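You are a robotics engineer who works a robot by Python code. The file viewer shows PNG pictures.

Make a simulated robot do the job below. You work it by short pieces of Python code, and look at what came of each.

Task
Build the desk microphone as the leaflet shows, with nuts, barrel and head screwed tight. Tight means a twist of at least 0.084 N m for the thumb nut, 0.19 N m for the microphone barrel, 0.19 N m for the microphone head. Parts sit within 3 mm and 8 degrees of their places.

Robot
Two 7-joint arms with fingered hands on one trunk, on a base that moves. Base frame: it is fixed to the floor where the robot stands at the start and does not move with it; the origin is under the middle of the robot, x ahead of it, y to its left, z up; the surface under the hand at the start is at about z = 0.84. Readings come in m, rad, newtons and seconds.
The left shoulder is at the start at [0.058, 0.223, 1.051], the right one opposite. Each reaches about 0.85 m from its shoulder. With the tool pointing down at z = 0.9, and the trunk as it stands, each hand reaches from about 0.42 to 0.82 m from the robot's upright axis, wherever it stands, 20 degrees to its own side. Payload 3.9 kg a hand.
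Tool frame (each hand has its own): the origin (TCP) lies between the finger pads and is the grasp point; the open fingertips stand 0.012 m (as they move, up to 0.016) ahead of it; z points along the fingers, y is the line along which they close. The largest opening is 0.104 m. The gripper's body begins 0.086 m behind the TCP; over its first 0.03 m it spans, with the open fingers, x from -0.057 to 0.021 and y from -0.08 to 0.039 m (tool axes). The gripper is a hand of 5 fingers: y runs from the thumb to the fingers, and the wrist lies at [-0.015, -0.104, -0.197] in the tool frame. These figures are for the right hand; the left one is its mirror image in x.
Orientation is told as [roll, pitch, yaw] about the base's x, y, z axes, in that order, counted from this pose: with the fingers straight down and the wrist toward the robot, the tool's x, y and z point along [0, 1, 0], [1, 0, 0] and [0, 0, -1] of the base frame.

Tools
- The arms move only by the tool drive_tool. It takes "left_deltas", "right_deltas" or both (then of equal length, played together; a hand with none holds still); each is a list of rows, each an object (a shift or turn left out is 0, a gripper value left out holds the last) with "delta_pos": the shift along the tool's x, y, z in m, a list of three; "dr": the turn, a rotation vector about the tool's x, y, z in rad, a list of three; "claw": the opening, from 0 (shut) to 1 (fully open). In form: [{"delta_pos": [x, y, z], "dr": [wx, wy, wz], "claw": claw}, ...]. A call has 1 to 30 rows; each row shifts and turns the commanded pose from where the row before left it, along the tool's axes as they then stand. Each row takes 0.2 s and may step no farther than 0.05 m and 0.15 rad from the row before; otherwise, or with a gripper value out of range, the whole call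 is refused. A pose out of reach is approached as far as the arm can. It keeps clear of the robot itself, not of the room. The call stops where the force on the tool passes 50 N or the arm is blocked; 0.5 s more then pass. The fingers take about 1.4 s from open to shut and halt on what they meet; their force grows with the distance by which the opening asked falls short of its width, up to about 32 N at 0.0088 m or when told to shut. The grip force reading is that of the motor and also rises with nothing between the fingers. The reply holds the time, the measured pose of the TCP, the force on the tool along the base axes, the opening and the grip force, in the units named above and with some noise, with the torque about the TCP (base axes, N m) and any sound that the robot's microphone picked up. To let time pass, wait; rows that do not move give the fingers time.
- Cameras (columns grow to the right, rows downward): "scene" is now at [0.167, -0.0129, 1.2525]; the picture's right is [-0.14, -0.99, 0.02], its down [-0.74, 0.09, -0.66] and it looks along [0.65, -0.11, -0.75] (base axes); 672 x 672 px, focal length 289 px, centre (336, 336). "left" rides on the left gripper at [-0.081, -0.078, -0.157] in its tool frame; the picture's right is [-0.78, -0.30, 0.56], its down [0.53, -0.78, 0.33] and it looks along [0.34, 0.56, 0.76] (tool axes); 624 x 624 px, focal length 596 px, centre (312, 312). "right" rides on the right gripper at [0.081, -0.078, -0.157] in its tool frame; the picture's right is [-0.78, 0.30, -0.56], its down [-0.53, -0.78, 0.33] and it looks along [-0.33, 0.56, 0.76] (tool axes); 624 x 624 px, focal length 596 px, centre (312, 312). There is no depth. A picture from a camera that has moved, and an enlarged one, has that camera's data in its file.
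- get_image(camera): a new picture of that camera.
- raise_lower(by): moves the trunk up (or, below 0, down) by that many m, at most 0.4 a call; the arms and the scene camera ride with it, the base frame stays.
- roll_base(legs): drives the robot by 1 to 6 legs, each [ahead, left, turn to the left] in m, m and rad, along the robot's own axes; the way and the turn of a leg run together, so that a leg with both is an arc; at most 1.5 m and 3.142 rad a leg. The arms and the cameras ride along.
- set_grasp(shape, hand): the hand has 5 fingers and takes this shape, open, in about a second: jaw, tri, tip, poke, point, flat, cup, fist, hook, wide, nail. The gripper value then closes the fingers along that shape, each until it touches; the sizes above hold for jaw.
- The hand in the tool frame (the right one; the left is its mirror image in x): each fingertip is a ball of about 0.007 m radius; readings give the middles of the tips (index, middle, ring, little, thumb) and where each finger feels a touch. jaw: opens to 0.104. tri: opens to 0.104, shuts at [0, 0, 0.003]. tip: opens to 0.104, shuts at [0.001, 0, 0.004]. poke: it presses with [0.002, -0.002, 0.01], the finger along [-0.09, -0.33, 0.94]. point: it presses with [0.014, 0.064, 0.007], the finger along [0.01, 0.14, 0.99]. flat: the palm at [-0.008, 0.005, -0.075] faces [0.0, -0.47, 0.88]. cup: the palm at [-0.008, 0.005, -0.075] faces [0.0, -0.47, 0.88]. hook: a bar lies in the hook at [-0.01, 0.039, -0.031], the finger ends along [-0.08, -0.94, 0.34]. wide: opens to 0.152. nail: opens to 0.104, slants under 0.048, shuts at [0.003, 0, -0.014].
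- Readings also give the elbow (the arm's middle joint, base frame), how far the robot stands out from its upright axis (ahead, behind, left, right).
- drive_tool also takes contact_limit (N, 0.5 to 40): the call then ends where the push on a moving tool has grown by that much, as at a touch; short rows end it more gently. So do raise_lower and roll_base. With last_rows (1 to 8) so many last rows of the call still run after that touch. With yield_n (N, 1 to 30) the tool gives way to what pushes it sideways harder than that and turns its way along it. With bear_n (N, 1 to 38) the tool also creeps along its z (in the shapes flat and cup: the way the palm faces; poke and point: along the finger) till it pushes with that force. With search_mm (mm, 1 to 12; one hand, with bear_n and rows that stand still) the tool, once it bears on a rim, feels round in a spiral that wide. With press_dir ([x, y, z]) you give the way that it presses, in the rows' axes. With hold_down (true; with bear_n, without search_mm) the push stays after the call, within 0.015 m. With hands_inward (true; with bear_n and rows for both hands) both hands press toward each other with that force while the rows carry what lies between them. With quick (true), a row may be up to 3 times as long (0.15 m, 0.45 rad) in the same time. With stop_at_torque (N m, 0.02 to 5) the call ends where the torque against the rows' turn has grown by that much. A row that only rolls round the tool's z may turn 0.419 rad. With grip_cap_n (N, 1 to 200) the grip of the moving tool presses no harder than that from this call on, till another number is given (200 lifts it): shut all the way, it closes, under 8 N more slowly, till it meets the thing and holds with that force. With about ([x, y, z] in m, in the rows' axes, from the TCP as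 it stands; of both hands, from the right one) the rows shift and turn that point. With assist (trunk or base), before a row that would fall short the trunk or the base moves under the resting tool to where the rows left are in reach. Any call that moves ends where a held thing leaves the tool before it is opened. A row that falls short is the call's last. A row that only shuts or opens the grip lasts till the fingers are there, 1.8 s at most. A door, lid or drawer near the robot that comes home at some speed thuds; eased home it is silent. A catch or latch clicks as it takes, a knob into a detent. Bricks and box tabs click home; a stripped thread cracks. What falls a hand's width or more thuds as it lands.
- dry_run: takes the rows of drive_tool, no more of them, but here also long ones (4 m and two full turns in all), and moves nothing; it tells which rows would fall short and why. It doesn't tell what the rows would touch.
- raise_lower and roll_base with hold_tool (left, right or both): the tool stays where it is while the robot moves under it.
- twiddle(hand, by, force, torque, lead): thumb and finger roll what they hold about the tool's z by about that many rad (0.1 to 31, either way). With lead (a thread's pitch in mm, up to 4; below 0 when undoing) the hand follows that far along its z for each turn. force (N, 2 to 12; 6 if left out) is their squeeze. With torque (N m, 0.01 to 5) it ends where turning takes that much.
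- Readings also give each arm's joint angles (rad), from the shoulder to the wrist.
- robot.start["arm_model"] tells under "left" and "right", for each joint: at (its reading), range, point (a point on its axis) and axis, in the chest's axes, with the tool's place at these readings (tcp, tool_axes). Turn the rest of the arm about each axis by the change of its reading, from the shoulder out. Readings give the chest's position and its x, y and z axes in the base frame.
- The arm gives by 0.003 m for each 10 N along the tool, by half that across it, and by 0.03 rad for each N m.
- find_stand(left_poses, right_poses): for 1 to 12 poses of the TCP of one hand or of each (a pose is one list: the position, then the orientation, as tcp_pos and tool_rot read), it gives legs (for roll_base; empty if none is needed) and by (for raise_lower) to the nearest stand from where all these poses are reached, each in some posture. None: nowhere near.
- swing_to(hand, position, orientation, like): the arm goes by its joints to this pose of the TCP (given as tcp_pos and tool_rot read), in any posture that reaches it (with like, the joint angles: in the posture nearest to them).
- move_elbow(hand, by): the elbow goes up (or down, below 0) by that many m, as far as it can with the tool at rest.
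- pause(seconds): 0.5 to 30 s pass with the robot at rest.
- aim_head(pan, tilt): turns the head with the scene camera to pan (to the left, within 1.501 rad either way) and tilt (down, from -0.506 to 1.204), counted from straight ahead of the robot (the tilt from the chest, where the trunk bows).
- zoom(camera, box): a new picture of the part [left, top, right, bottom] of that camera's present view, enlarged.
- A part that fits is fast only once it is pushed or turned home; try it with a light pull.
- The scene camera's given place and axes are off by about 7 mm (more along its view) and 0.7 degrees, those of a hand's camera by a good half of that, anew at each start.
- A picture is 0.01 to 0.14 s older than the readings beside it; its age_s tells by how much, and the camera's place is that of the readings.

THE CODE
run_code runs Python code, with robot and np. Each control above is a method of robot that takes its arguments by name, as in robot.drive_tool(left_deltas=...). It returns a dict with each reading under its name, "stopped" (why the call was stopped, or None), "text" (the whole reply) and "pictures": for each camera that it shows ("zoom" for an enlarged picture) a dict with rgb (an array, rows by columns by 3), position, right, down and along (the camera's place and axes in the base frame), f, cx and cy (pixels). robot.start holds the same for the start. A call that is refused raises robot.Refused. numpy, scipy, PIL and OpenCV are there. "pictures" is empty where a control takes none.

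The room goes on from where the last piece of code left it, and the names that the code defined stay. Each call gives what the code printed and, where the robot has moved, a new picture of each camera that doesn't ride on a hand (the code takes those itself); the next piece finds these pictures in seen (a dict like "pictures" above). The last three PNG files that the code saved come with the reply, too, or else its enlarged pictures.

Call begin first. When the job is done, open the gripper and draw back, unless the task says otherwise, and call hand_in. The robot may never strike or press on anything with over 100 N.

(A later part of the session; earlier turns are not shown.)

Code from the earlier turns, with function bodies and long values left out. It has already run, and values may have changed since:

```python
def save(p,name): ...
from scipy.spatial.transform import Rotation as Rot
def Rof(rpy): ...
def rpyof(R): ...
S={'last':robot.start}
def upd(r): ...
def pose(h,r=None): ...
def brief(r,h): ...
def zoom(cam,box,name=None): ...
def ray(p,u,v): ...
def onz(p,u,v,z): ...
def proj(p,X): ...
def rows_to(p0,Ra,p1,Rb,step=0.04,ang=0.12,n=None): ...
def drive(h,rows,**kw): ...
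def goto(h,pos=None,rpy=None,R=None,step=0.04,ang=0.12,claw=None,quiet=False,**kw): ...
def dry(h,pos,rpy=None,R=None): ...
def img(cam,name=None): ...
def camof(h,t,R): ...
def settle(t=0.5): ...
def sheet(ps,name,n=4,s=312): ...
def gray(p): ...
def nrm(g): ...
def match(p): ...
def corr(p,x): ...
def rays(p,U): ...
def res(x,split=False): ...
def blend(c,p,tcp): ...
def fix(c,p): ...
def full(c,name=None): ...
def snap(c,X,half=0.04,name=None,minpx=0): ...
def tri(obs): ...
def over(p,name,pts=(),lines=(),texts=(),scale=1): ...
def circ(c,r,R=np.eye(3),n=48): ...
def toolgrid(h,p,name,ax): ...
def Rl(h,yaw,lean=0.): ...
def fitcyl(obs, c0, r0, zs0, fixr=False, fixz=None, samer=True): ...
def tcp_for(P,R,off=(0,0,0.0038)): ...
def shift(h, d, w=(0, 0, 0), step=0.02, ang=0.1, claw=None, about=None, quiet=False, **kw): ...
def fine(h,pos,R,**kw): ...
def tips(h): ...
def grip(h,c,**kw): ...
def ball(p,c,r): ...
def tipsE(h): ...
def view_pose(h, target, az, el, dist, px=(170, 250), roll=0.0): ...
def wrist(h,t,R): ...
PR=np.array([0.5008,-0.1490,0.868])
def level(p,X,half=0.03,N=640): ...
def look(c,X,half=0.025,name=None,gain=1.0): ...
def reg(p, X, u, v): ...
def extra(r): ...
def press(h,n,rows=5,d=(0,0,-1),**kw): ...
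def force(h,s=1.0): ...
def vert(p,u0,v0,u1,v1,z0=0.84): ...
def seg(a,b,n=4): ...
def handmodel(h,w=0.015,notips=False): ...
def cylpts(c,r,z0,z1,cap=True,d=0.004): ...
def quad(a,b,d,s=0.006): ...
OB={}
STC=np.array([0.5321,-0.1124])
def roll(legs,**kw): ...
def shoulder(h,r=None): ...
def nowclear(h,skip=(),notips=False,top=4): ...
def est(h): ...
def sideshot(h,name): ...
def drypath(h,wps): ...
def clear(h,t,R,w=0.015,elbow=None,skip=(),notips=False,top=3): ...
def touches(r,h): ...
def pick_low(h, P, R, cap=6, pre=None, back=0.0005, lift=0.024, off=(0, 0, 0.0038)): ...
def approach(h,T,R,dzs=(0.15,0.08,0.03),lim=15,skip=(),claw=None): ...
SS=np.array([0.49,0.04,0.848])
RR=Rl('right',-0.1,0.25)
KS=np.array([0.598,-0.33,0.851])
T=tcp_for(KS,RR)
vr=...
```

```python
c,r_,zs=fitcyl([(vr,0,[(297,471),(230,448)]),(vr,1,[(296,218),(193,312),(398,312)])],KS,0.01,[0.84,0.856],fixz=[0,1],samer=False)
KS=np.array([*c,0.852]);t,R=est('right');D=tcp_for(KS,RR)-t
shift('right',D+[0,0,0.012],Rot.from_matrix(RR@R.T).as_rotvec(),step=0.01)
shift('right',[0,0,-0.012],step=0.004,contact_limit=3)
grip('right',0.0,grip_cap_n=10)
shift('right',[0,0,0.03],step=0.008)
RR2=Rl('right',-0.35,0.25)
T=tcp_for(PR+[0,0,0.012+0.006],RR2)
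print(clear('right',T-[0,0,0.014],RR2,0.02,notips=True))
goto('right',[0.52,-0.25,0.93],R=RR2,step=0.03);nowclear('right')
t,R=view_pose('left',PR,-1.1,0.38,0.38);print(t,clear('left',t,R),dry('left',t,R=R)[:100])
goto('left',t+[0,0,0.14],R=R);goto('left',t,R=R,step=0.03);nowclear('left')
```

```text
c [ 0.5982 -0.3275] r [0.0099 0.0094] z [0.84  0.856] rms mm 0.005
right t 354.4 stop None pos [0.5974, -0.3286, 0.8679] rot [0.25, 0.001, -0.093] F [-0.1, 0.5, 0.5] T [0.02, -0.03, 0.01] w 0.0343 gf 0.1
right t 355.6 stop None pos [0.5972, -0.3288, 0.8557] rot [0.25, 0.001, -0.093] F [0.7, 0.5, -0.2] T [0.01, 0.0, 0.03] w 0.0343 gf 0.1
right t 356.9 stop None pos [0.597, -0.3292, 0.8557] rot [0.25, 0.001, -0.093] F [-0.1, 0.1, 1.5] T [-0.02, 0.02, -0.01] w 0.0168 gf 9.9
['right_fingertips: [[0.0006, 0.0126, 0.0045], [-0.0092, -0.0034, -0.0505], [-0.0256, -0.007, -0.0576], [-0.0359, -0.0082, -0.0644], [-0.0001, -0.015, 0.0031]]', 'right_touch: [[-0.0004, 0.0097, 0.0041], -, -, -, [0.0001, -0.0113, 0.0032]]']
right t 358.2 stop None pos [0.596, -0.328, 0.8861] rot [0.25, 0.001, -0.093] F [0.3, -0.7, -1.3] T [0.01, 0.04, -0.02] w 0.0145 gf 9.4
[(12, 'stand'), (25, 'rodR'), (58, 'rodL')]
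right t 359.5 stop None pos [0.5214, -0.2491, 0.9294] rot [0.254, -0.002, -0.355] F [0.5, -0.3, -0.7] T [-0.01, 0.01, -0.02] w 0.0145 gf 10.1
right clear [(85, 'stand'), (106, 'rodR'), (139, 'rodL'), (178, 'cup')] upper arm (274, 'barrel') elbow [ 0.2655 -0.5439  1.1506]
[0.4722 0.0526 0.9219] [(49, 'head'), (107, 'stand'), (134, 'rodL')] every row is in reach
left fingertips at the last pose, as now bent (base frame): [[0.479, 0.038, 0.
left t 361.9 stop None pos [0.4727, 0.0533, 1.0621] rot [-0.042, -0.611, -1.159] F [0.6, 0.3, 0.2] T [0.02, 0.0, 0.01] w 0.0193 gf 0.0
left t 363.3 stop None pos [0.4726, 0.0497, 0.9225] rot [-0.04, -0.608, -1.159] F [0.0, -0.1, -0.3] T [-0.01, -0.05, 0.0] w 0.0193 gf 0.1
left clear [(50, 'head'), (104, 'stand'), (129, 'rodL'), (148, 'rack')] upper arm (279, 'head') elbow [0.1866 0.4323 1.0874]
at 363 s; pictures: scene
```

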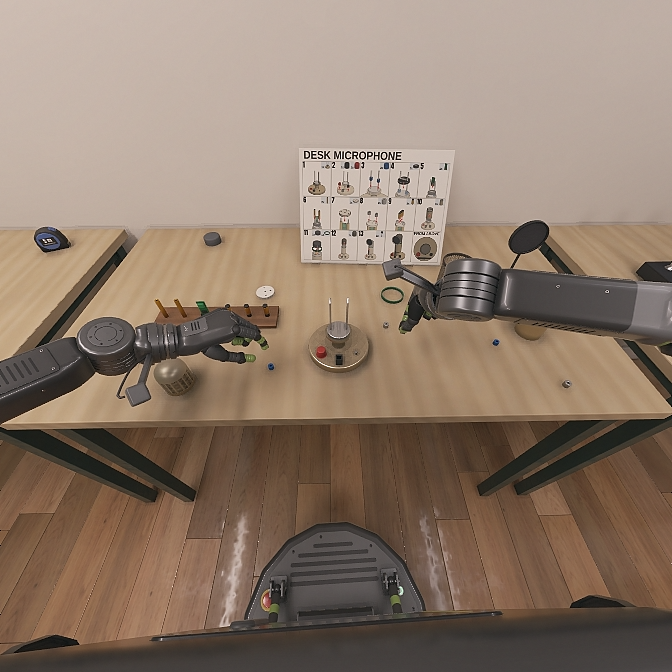

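```python
goto('right',T+[-0.003,-0.02,0.015],R=RR2,step=0.02);nowclear('right')
fine('right',T,RR2,step=0.006,contact_limit=4);nowclear('right',notips=True)
settle()
X=PR+[0,0,0.008]
vl=look('left',X,0.025,gain=1.5);vr=look('right',X,0.025,gain=1.5);vs=look('scene',X,0.025,gain=1.5)
L=[circ([*PR[:2],0.874],0.01),circ([*PR[:2],0.890],0.0094),(circ([*PR[:2],0.860],0.003),(0,255,0)),(circ(PR,0.003),(0,255,0))]
for v,n in [(vl,'a'),(vr,'b'),(vs,'c')]: over(v,n+'.png',lines=L)
```

```text
right t 364.9 stop None pos [0.4976, -0.1683, 0.9047] rot [0.251, 0.001, -0.353] F [0.5, 0.1, 0.6] T [0.0, 0.02, 0.0] w 0.0145 gf 9.9
right clear [(26, 'stand'), (38, 'rodR'), (70, 'rodL'), (226, 'rack')] upper arm (237, 'barrel') elbow [ 0.3132 -0.4894  1.1342]
right t 366.8 stop None pos [0.4998, -0.1501, 0.8897] rot [0.242, 0.003, -0.345] F [-0.6, 1.1, 0.9] T [0.02, 0.0, 0.02] w 0.0145 gf 9.4
right clear [(10, 'stand'), (22, 'rodR'), (55, 'rodL'), (209, 'rack')] upper arm (231, 'barrel') elbow [ 0.3214 -0.4694  1.1251]
at 367 s; pictures: scene, a.png, b.png, c.png
```

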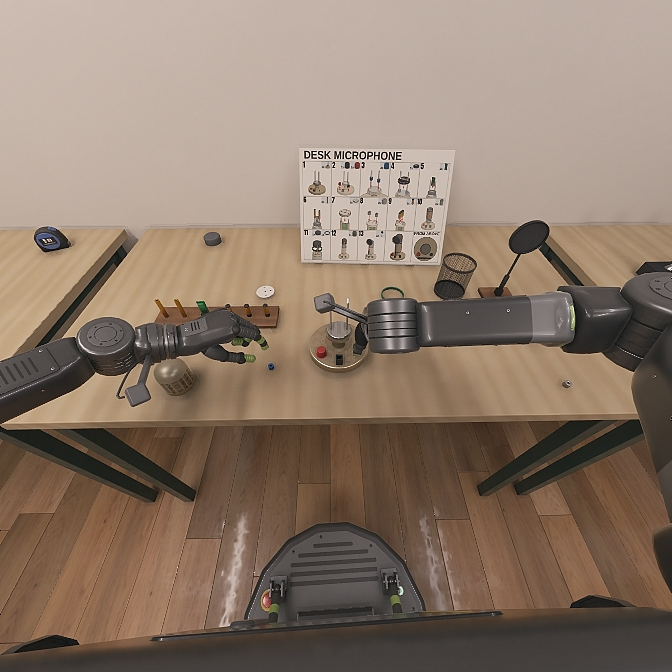

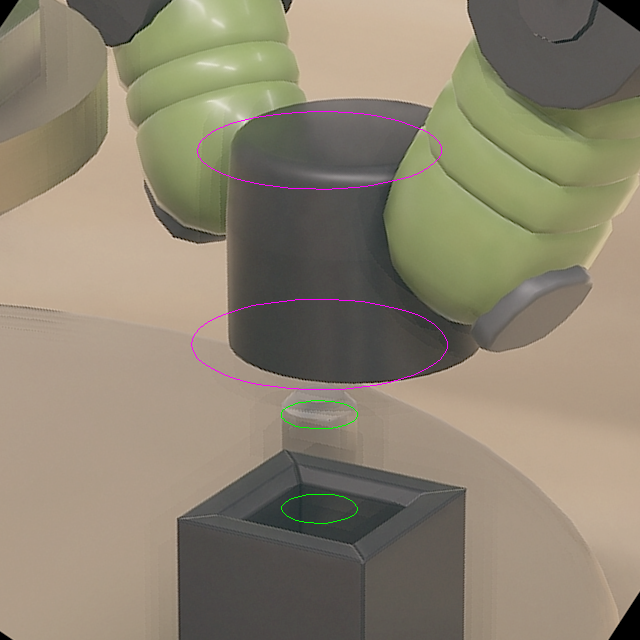

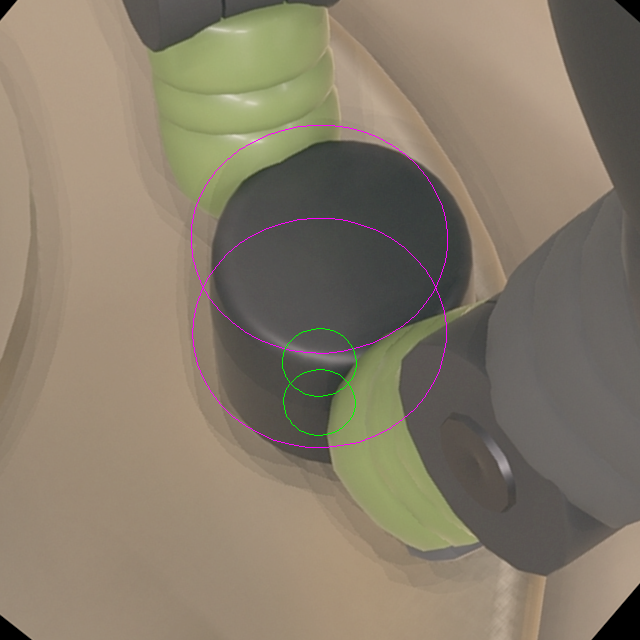

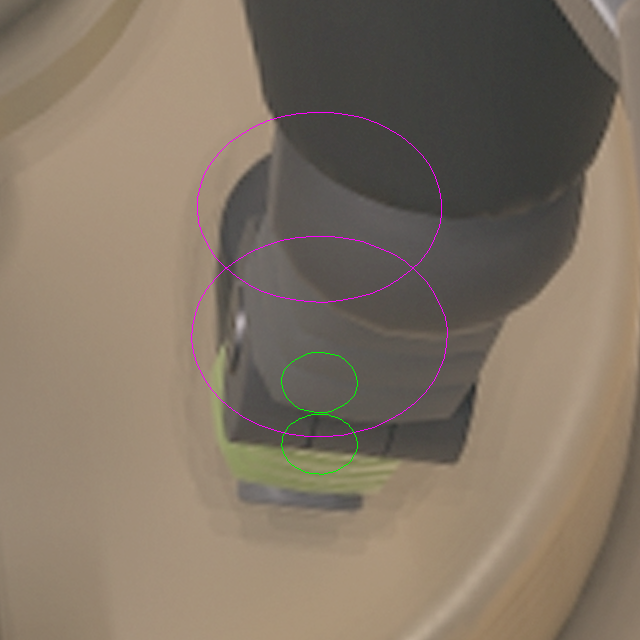

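```python
shift('right',[0.0025,0.0012,-0.003],step=0.003)
settle()
X=PR+[0,0,0.004]
vl=look('left',X,0.02,gain=1.5);vs=look('scene',X,0.04,gain=1.5);vr=look('right',X,0.04,gain=1.5)
L=[circ([*PR[:2],0.871],0.01),circ([*PR[:2],0.887],0.0094),(circ(PR,0.003),(0,255,0)),(circ([*STC,0.908],0.0225),(0,255,0)),(circ([0.5317,-0.1294,0.908],0.002),(0,255,0))]
over(vl,'a.png',lines=L);over(vs,'b.png',lines=L);over(vr,'c.png',lines=L)
```

```text
right t 368.1 stop None pos [0.503, -0.1498, 0.8862] rot [0.242, 0.003, -0.345] F [-0.3, 0.3, -0.3] T [0.0, 0.0, -0.02] w 0.0145 gf 9.8
at 369 s; pictures: scene, a.png, b.png, c.png
```

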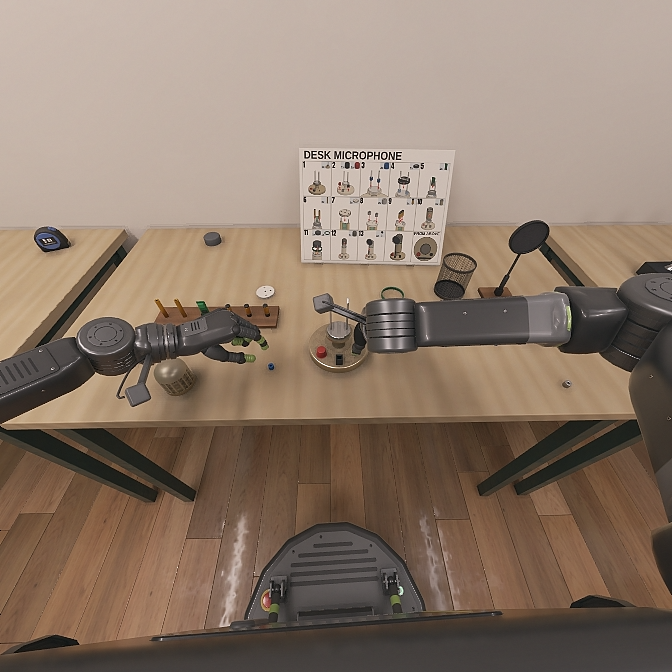

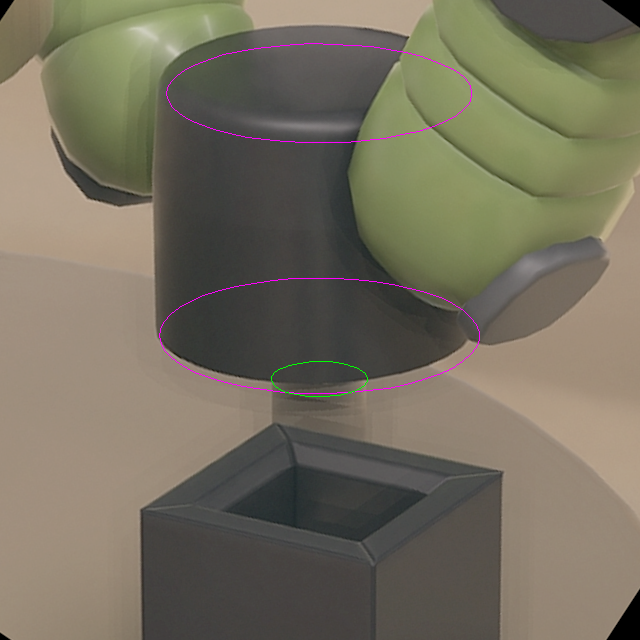

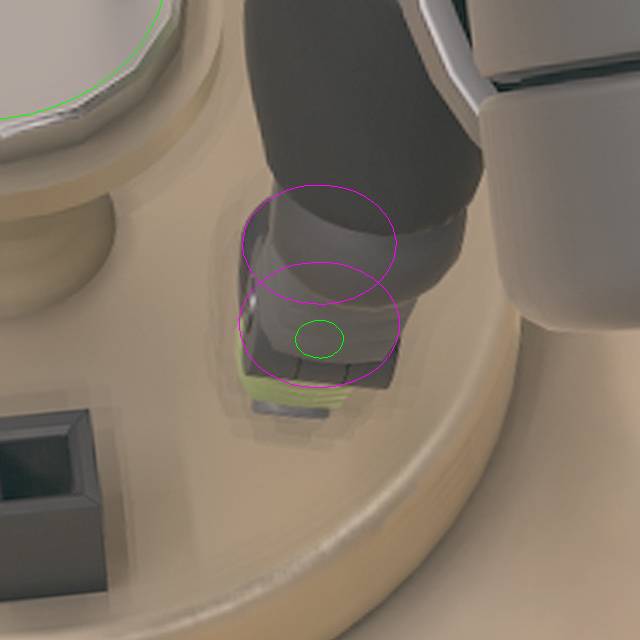

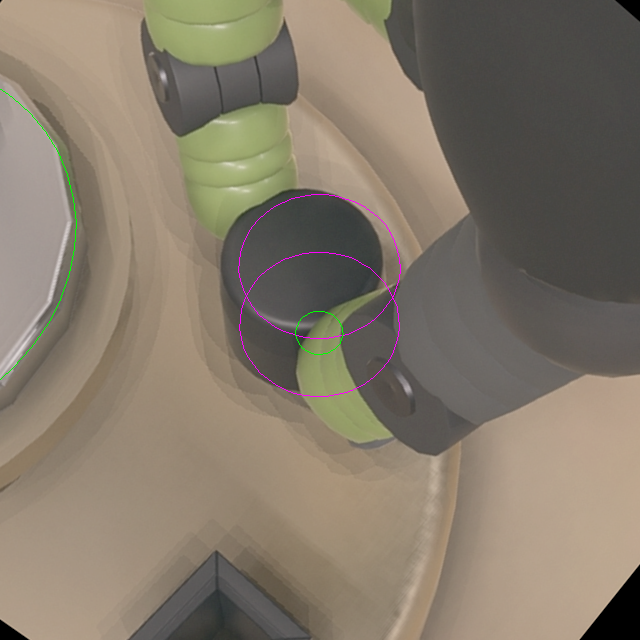

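```python
shift('right',[-0.0001,-0.0003,-0.002],step=0.003)
r=shift('right',[0,0,-0.013],step=0.001,contact_limit=4)
force('right')
vl=look('left',X,0.02,gain=1.5);over(vl,'a.png',lines=[circ([*PR[:2],0.860],0.01),circ([*PR[:2],0.876],0.0094)])
```

```text
right t 369.1 stop None pos [0.5017, -0.1496, 0.8847] rot [0.242, 0.003, -0.345] F [-0.1, 0.2, -0.2] T [0.02, 0.0, -0.01] w 0.0145 gf 9.9
right t 372.1 stop stopped in row 13 (right hand): the force on the tool changed by as much as was asked; the commanded pose now lies on the row's line, as far along as the tool got pos [0.5013, -0.1503, 0.8764] rot [0.242, 0.001, -0.345] F [-0.2, 0.3, 0.9] T [-0.03, 0.03, -0.01] w 0.0144 gf 10.3
F [-0.03, -0.08, 2.24] pos [0.5014, -0.1503, 0.8764]
at 373 s; pictures: scene, a.png
```

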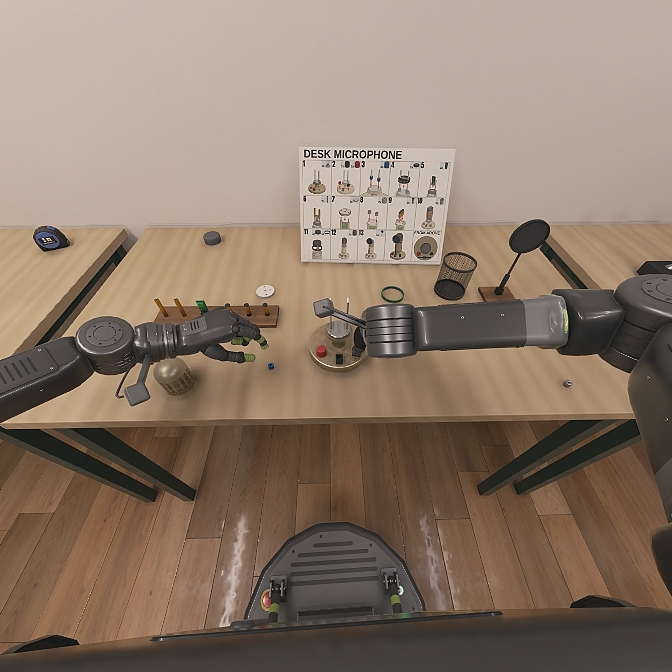

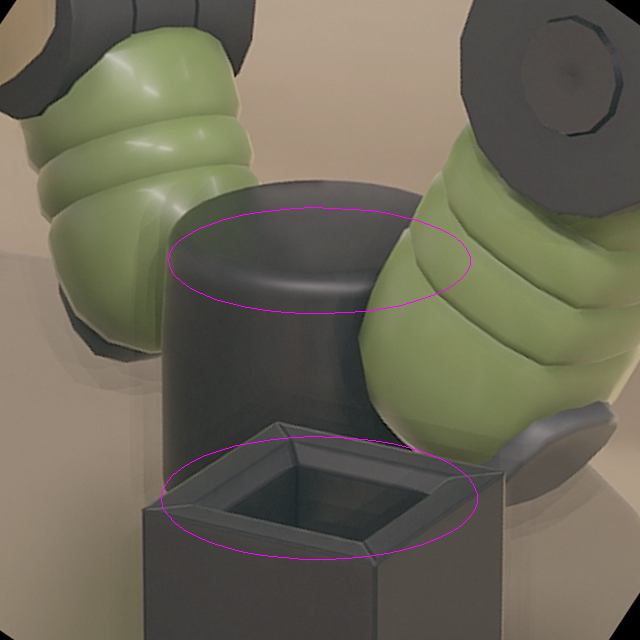

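```python
press('right',6)
vl=look('left',X,0.02,gain=1.5);over(vl,'a.png',lines=[circ([*PR[:2],0.860],0.01),circ([*PR[:2],0.876],0.0094)])
shift('right',[0,0,0.0025]);force('right')
grip('right',0.29)
shift('right',[0,-0.001,0.02],step=0.007)
grip('right',0.0,grip_cap_n=5)
r=shift('right',[0,0.001,-0.014],step=0.002,contact_limit=3)
press('right',14,rows=8)
vl=look('left',X,0.02,gain=1.5);over(vl,'b.png',lines=[circ([*PR[:2],0.860],0.01),circ([*PR[:2],0.876],0.0094)])
shift('right',[0,0.0,0.02],step=0.005)
shift('right',[-0.005,-0.05,0.04],step=0.02,claw=0.24)
goto('right',[0.50,-0.40,1.0],[0,0,0.0])
settle()
vs=look('scene',[0.5,-0.11,0.87],0.06,'c.png',gain=1.3)
```

```text
right t 374.3 stop None pos [0.5012, -0.1496, 0.8742] rot [0.244, -0.003, -0.344] F [0.0, -0.5, 4.8] T [0.01, 0.0, -0.01] w 0.0144 gf 10.0
  mean [0.15, -0.28, 4.57]
right t 374.7 stop None pos [0.5021, -0.1489, 0.8761] rot [0.241, 0.001, -0.343] F [-0.9, 0.1, 0.9] T [-0.04, 0.0, -0.02] w 0.0144 gf 10.2
F [-0.68, 0.39, 2.39] pos [0.502, -0.1489, 0.876]
right t 377.2 stop None pos [0.5021, -0.1498, 0.8748] rot [0.241, 0.001, -0.343] F [-0.3, 0.0, 0.1] T [0.04, 0.0, 0.01] w 0.0302 gf 0.0
['right_fingertips: [[0.0002, 0.0232, 0.0042], [-0.0095, -0.0042, -0.0494], [-0.0256, -0.0083, -0.0575], [-0.0363, -0.0081, -0.0632], [-0.0003, -0.0232, 0.003]]']
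right t 378.4 stop None pos [0.5027, -0.1502, 0.8947] rot [0.241, -0.001, -0.343] F [0.3, -0.1, -0.1] T [0.01, -0.02, 0.0] w 0.0303 gf 0.1
right t 380.1 stop None pos [0.5027, -0.1503, 0.8947] rot [0.241, 0.001, -0.343] F [-0.5, 0.4, 0.0] T [0.0, 0.01, 0.01] w 0.0001 gf 5.2
['right_fingertips: [[0.0021, 0.0047, 0.0043], [-0.0095, -0.004, -0.0497], [-0.0249, -0.007, -0.0569], [-0.036, -0.008, -0.0626], [0.0, -0.007, 0.0027]]']
right t 381.7 stop stopped in row 6 (right hand): the force on the tool changed by as much as was asked; the commanded pose now lies on the row's line, as far along as the tool got pos [0.5015, -0.1491, 0.8892] rot [0.241, 0.001, -0.343] F [-0.7, -0.1, -0.6] T [-0.01, 0.04, 0.03] w 0.0001 gf 4.8
right t 383.5 stop None pos [0.5021, -0.1505, 0.8879] rot [0.25, -0.009, -0.346] F [-2.7, -2.5, 15.1] T [-0.02, 0.06, -0.01] w 0.0001 gf 4.6
  mean [-1.45, -1.85, 12.58]
right t 384.8 stop None pos [0.5006, -0.1498, 0.9012] rot [0.25, -0.007, -0.346] F [-0.3, 0.5, 0.8] T [-0.02, -0.02, -0.01] w 0.0001 gf 5.6
right t 386.2 stop None pos [0.497, -0.2007, 0.9422] rot [0.251, -0.006, -0.345] F [0.5, 0.3, 0.2] T [0.0, 0.01, -0.04] w 0.0243 gf 0.1
right t 387.8 stop None pos [0.4991, -0.4003, 0.9998] rot [-0.001, 0.003, -0.004] F [-0.7, 0.2, -0.4] T [0.02, 0.02, -0.01] w 0.0243 gf 0.0
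at 388 s; pictures: scene, a.png, b.png, c.png
```

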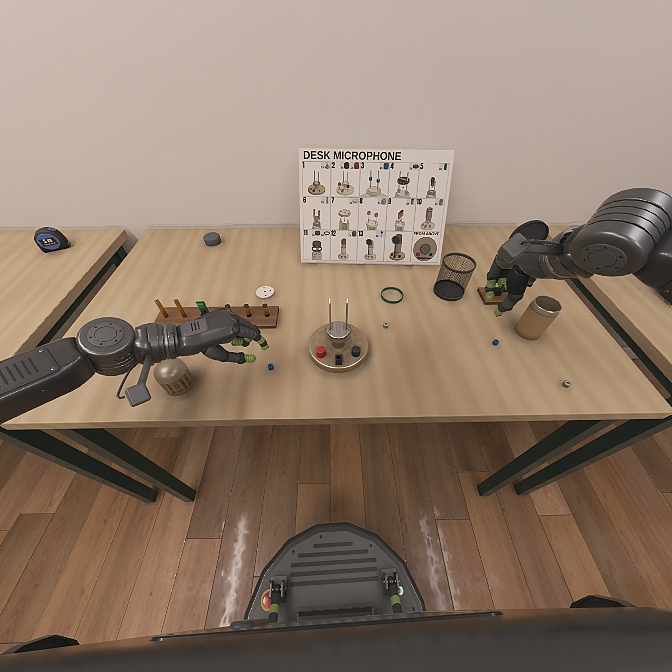

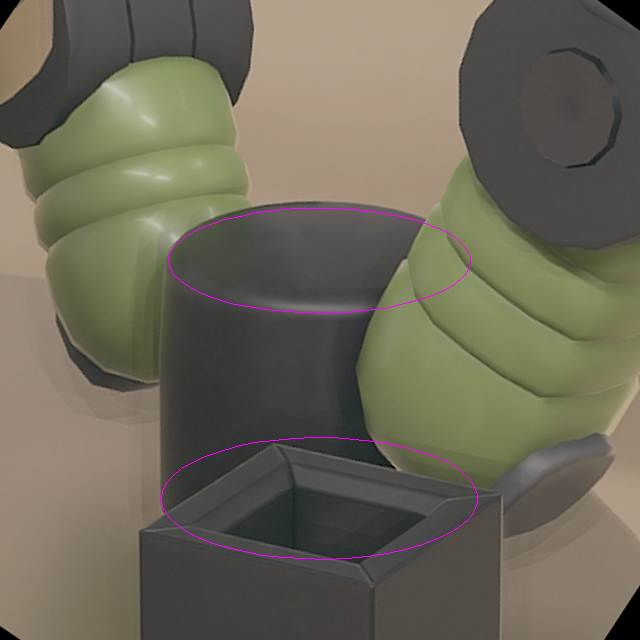

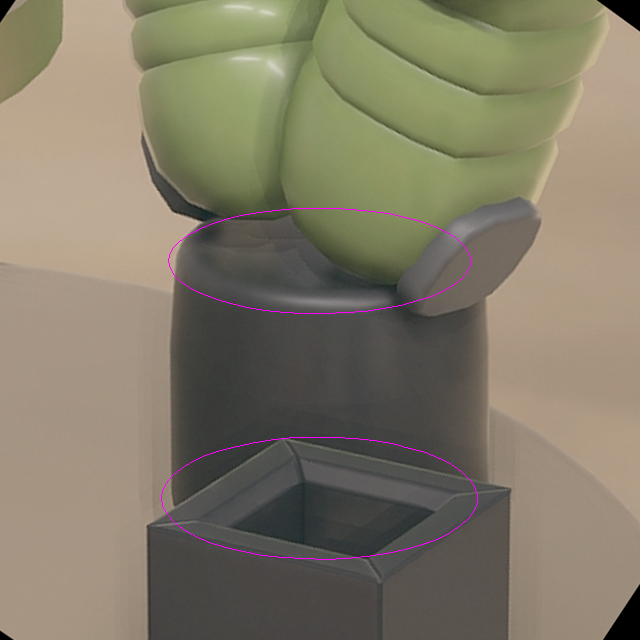

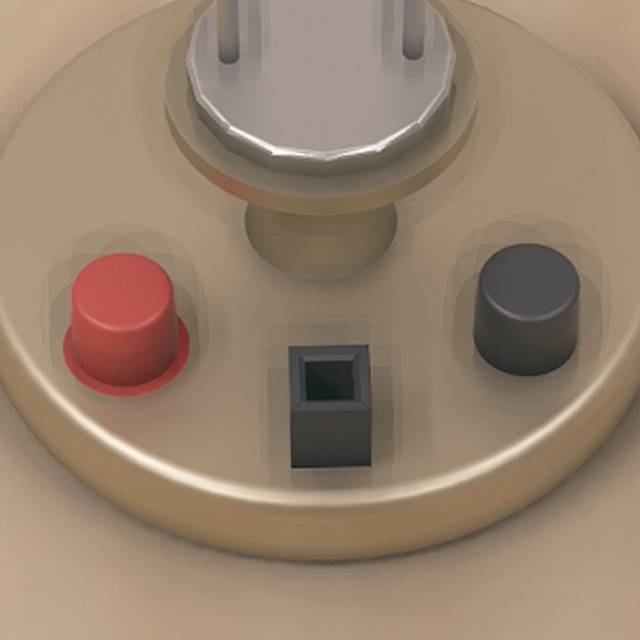

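```python
OB['stand']=np.vstack([OB['stand'],cylpts(PR,0.01,0.86,0.876)])
B1=np.array([0.527,-0.4815,0.848]);RR=Rl('right',-0.35,0);T=tcp_for(B1,RR)
print(clear('right',T,RR,0.025))
if approach('right',T,RR,(0.13,0.07,0.035)):
    settle()
    vr=look('right',B1,0.02,gain=1.2);over(vr,'a.png',lines=[circ([*B1[:2],0.84],0.006),circ([*B1[:2],0.85],0.006)])
```

```text
[(10, 'barrel'), (92, 'popblock'), (119, 'cup')]
right clear [(71, 'barrel'), (110, 'pop'), (139, 'cup')] upper arm (372, 'barrel') elbow [ 0.1597 -0.6045  1.1727]
right clear [(32, 'barrel'), (111, 'pop'), (119, 'popblock')] upper arm (363, 'barrel') elbow [ 0.162  -0.6096  1.1599]
right clear [(11, 'barrel'), (103, 'popblock'), (114, 'pop')] upper arm (356, 'barrel') elbow [ 0.1632 -0.6078  1.1485]
right t 392.1 stop None pos [0.5284, -0.4817, 0.8876] rot [0.001, 0.001, -0.345] F [-0.4, 0.5, -0.8] T [0.01, 0.01, -0.03] w 0.0243 gf 0.0
at 392 s; pictures: scene
```

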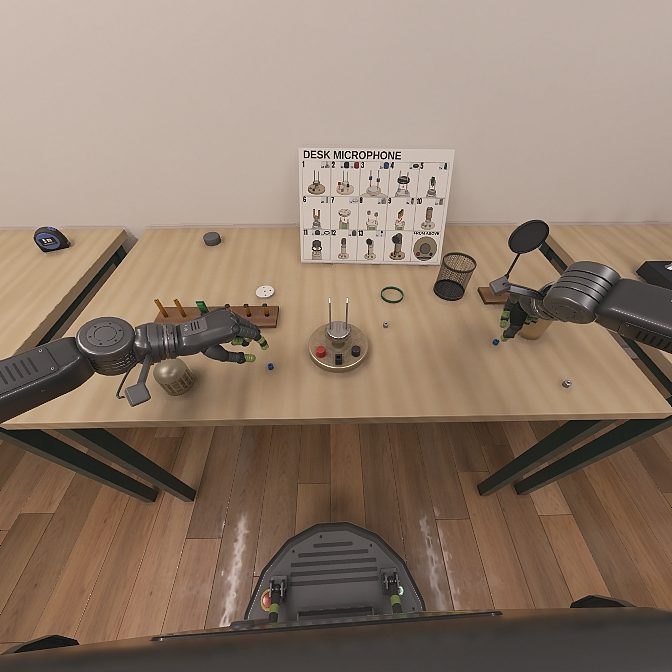

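```python
for yaw in np.arange(-1.2,1.3,0.3):
    R=Rl('right',yaw,0);print(round(yaw,1),clear('right',tcp_for(B1,R),R,0.025),dry('right',tcp_for(B1,R),R=R).split('\n')[0][:90])
```

```text
-1.2 [(32, 'barrel'), (107, 'popblock'), (123, 'cup')] every row is in reach
-0.9 [(29, 'barrel'), (99, 'popblock'), (124, 'pop')] every row is in reach
-0.6 [(17, 'barrel'), (94, 'popblock'), (122, 'pop')] every row is in reach
-0.3 [(10, 'barrel'), (92, 'popblock'), (118, 'cup')] every row is in reach
0.0 [(12, 'barrel'), (93, 'popblock'), (112, 'pop')] every row is in reach
0.3 [(23, 'barrel'), (87, 'popblock'), (103, 'pop')] every row is in reach
0.6 [(25, 'barrel'), (80, 'popblock'), (99, 'pop')] every row is in reach
0.9 [(22, 'barrel'), (79, 'popblock'), (98, 'cup')] every row is in reach
1.2 [(19, 'barrel'), (85, 'popblock'), (93, 'cup')] every row is in reach
at 392 s; pictures: scene
```

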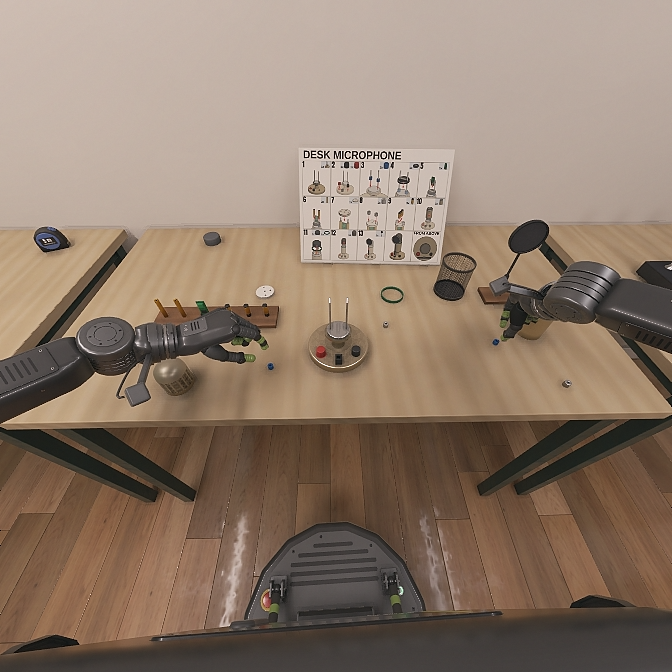

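```python
RR=Rl('right',0.5,0);T=tcp_for(B1,RR)
shift('right',[0,0.01,0.03])
goto('right',T+[0,0.005,0.065],R=RR)
goto('right',T+[0,0,0.035],R=RR);nowclear('right')
settle()
vr=look('right',B1,0.02,gain=1.2);over(vr,'a.png',lines=[circ([*B1[:2],0.84],0.006),circ([*B1[:2],0.85],0.006)])
```

```text
right t 392.9 stop None pos [0.527, -0.4723, 0.9184] rot [0.0, -0.001, -0.347] F [-0.9, 0.9, 0.4] T [-0.01, 0.02, -0.06] w 0.0243 gf 0.1
right t 394.9 stop None pos [0.5277, -0.4754, 0.9157] rot [-0.003, 0.0, 0.498] F [0.4, -0.4, -0.3] T [0.02, -0.04, 0.01] w 0.0243 gf 0.1
right t 395.5 stop None pos [0.5273, -0.4826, 0.8858] rot [0.002, 0.005, 0.495] F [1.2, -0.3, -0.8] T [-0.01, 0.0, 0.0] w 0.0243 gf 0.0
right clear [(26, 'barrel'), (94, 'pop'), (102, 'popblock'), (112, 'cup')] upper arm (367, 'barrel') elbow [ 0.1524 -0.6114  1.1502]
at 396 s; pictures: scene, a.png
```

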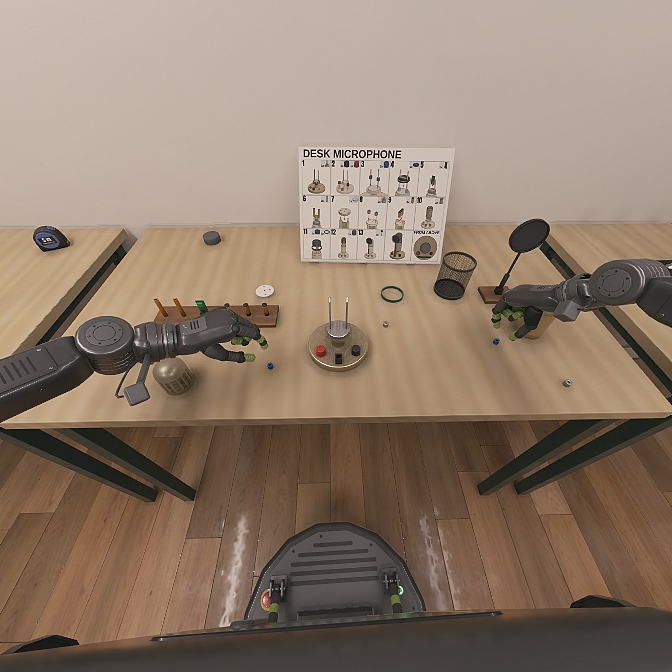

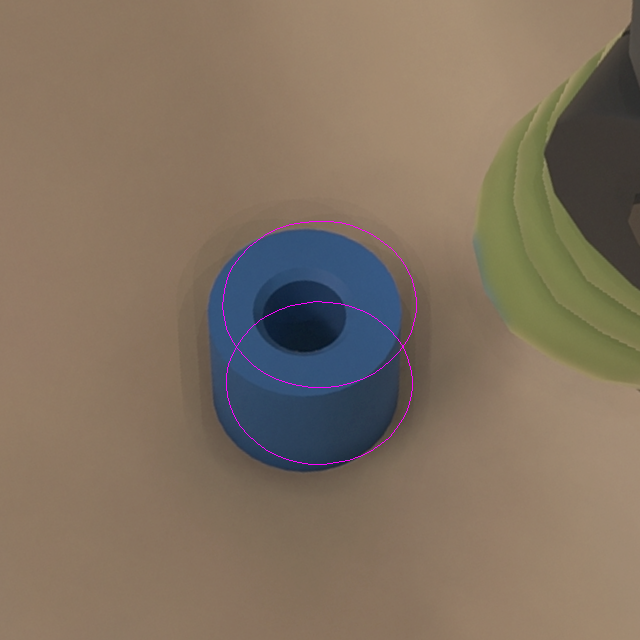

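```python
P=onz(vr,305.5,312,0.85)
pick_low('right',P,RR)
RTR=np.array([0.5313,-0.1292,0.9965]);RTL=np.array([0.5326,-0.0954,0.9965])
shift('right',[0,0.02,0.10],step=0.03)
RR2=Rl('right',0.45,0)
goto('right',[0.53,-0.2,1.04],R=RR2,step=0.03)
shift('left',[0,0.0,0.1],step=0.03)
t,R=view_pose('left',RTR,-1.35,0.12,0.36);print(t,clear('left',t,R),dry('left',t,R=R)[:100])
goto('left',t,R=R,step=0.03);nowclear('left')
T=tcp_for(RTR+[0,0,0.0085+0.006],RR2)
goto('right',T+[0,0,0.01],R=RR2,step=0.02)
fine('right',T,RR2,step=0.005)
settle()
X=RTR+[0,0,0.005]
vl=look('left',X,0.016,gain=1.3);vr=look('right',X,0.016,gain=1.3);vs=look('scene',X,0.016,gain=1.3)
L=[circ(RTR+[0,0,0.006],0.006),circ(RTR+[0,0,0.016],0.006),(circ(RTR-[0,0,0.002],0.002),(0,255,0))]
for v,n in [(vl,'a'),(vr,'b'),(vs,'c')]: over(v,n+'.png',lines=L)
```

```text
right t 397.2 stop None pos [0.5267, -0.4799, 0.8575] rot [-0.003, -0.002, 0.505] F [0.5, -0.3, 0.2] T [0.04, 0.01, 0.01] w 0.0243 gf 0.0
right t 398.9 stop stopped in row 6 (right hand): the force on the tool changed by as much as was asked; the commanded pose now lies on the row's line, as far along as the tool got pos [0.5274, -0.4808, 0.853] rot [-0.003, -0.002, 0.505] F [0.3, -1.0, -0.6] T [-0.01, 0.0, -0.05] w 0.0251 gf 0.0
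[]
F [-0.46, 0.08, 0.34] pos [0.5269, -0.4804, 0.8534]
right t 401.7 stop None pos [0.5266, -0.4805, 0.8532] rot [-0.003, -0.002, 0.505] F [0.3, -0.4, -0.2] T [0.0, -0.04, 0.0] w 0.0073 gf 2.4
['right_fingertips: [[0.0011, 0.0111, 0.004], [-0.0082, -0.0042, -0.0525], [-0.0251, -0.007, -0.0608], [-0.0361, -0.0071, -0.0667], [0.0007, -0.011, 0.0026]]', 'right_touch: [[-0.0011, 0.0063, 0.004], -, -, -, [-0.0022, -0.0055, 0.0028]]']
F [0.02, -0.05, 0.08] pos [0.5266, -0.4805, 0.8532]
right t 403.2 stop None pos [0.5267, -0.4799, 0.8763] rot [-0.003, -0.002, 0.505] F [0.0, 0.2, -0.8] T [-0.01, 0.02, 0.0] w 0.0068 gf 3.1
['right_touch: [[-0.0026, 0.0073, 0.0034], -, -, -, [-0.0027, -0.0045, 0.0035]]']
right t 404.3 stop None pos [0.5281, -0.4582, 0.9773] rot [-0.005, -0.002, 0.505] F [-0.4, 0.2, 0.2] T [0.01, 0.02, 0.01] w 0.0071 gf 2.9
right t 407.2 stop None pos [0.5283, -0.202, 1.0409] rot [0.003, -0.003, 0.45] F [-0.2, 0.0, -1.3] T [-0.02, 0.0, -0.02] w 0.0064 gf 2.9
left t 408.5 stop None pos [0.4711, 0.0521, 1.0215] rot [-0.04, -0.607, -1.158] F [-1.1, 0.0, -0.6] T [0.01, -0.01, -0.02] w 0.0193 gf 0.0
[0.5562 0.0611 0.9967] [(84, 'head'), (112, 'rack'), (135, 'rodL')] every row is in reach
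left fingertips at the last pose, as now bent (base frame): [[0.558, 0.046, 1.
left t 409.8 stop None pos [0.5551, 0.0594, 0.9971] rot [-0.016, -0.872, -1.43] F [-0.1, -0.4, 0.3] T [0.01, -0.02, 0.0] w 0.0193 gf 0.0
left clear [(83, 'head'), (112, 'rack'), (132, 'rodL'), (159, 'stand')] upper arm (179, 'head') elbow [0.2528 0.3722 1.0404]
right t 411.3 stop None pos [0.532, -0.1283, 1.0243] rot [0.003, -0.001, 0.451] F [-0.3, 0.4, 0.0] T [-0.01, 0.02, 0.0] w 0.0049 gf 2.8
right t 412.5 stop None pos [0.5317, -0.1303, 1.0156] rot [0.003, -0.001, 0.451] F [-0.1, 0.0, 0.1] T [0.02, -0.01, -0.02] w 0.0049 gf 3.1
at 413 s; pictures: scene, a.png, b.png, c.png
```

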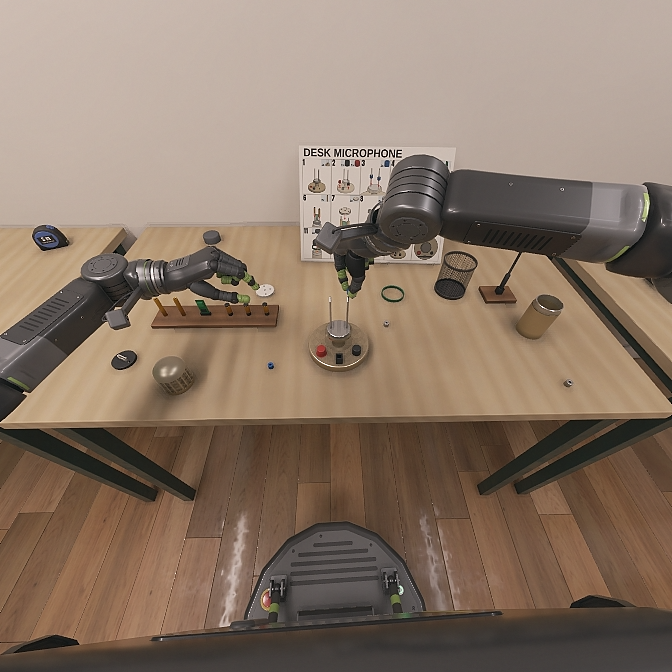

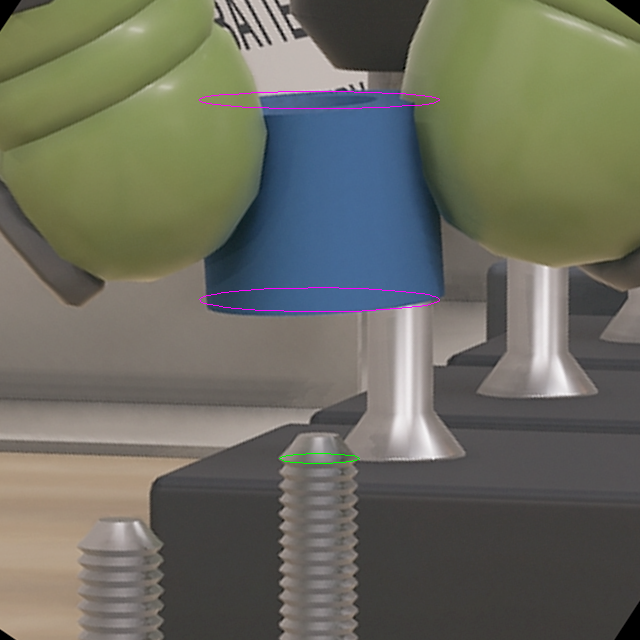

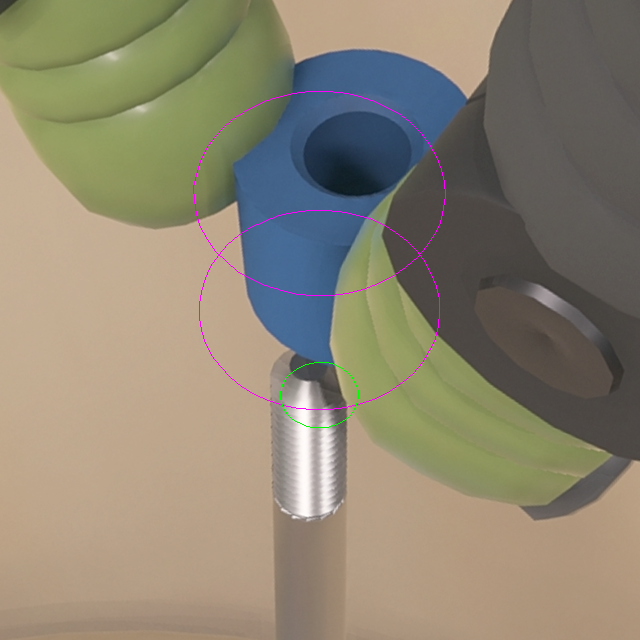

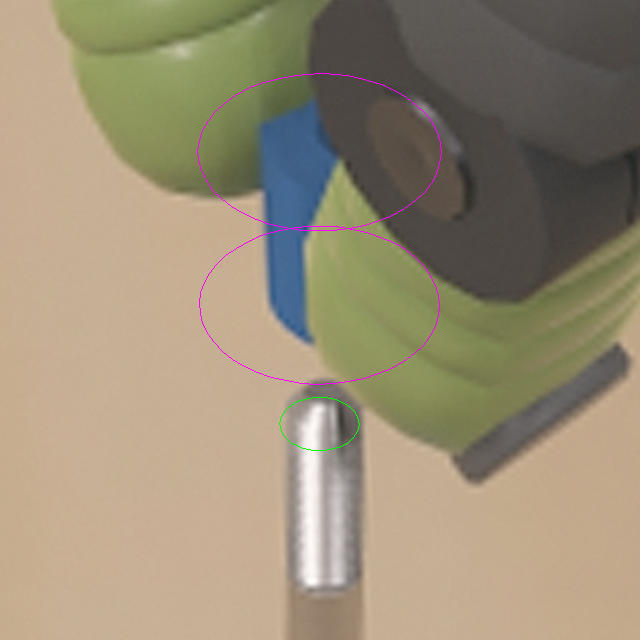

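```python
def solve_off(obs,X):
    # obs: (levelled view, part column minus target column); returns the part's xy offset from the target
    A=[];b=[]
    for v,du in obs:
        d=(np.asarray(X)-v['position'])@v['along'];A.append(v['right'][:2]);b.append(du*d/v['f'])
    A=np.array(A);b=np.array(b);x=np.linalg.lstsq(A,b,rcond=None)[0]
    print('offset mm',(x*1000).round(2),'resid',((A@x-b)*1000).round(2));return x
o=solve_off([(vl,6.5),(vr,55),(vs,65)],X)
shift('right',[-o[0],-o[1],-0.003],step=0.003)
def three(X,half=0.016,L=(),gain=1.3,cams=('left','right','scene')):
    settle();out=[]
    for c,n in zip(cams,'abc'):
        v=look(c,X,half,gain=gain);over(v,n+'.png',lines=L);out.append(v)
    return out
vl,vr,vs=three(X)
```

```text
offset mm [ 0.45 -3.22] resid [-0.03  0.12 -0.1 ]
right t 413.7 stop None pos [0.5319, -0.1267, 1.013] rot [0.003, -0.001, 0.451] F [0.5, -0.4, 0.2] T [-0.01, 0.0, -0.01] w 0.0049 gf 3.5
at 414 s; pictures: scene, a.png, b.png, c.png
```

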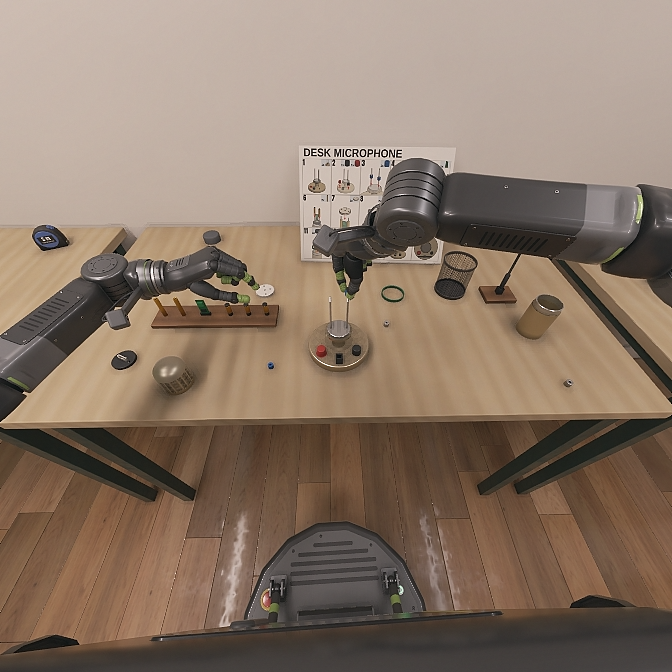

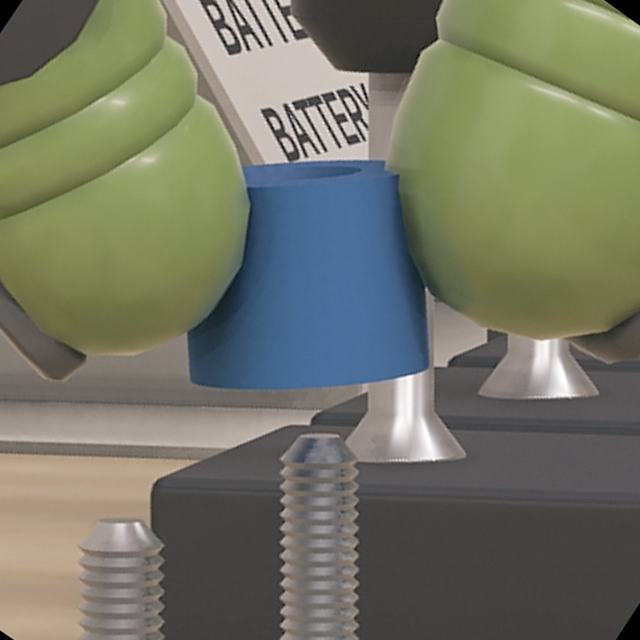

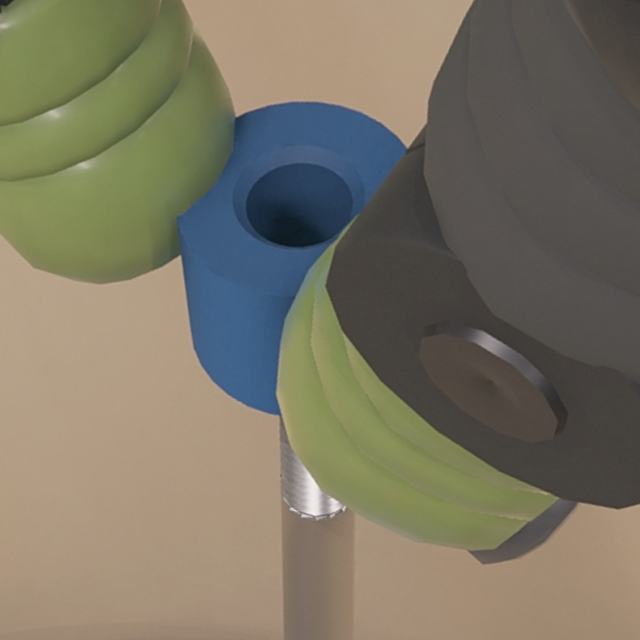

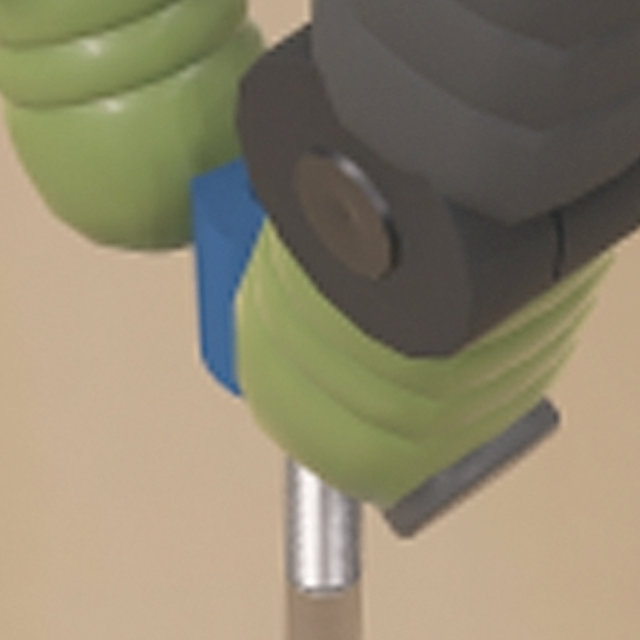

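```python
o=solve_off([(vl,-10.5),(vr,-5),(vs,-2)],X)
shift('right',[-o[0],-o[1],-0.0015],step=0.003)
r=shift('right',[0,0,-0.016],step=0.001,contact_limit=2.5)
force('right')
vl,vr=three(RTR,cams=('left','right'))
```

```text
offset mm [0.53 0.05] resid [-0.    0.01 -0.01]
right t 414.9 stop None pos [0.5308, -0.1265, 1.0116] rot [0.003, -0.001, 0.451] F [1.0, 0.2, 1.0] T [-0.03, 0.0, 0.0] w 0.0049 gf 3.1
right t 418.5 stop None pos [0.5301, -0.1257, 0.9951] rot [0.003, -0.001, 0.451] F [0.6, 0.8, -0.6] T [0.02, 0.04, 0.01] w 0.0049 gf 3.4
F [0.34, 0.01, 0.04] pos [0.5302, -0.1257, 0.9952]
at 420 s; pictures: scene, a.png, b.png
```

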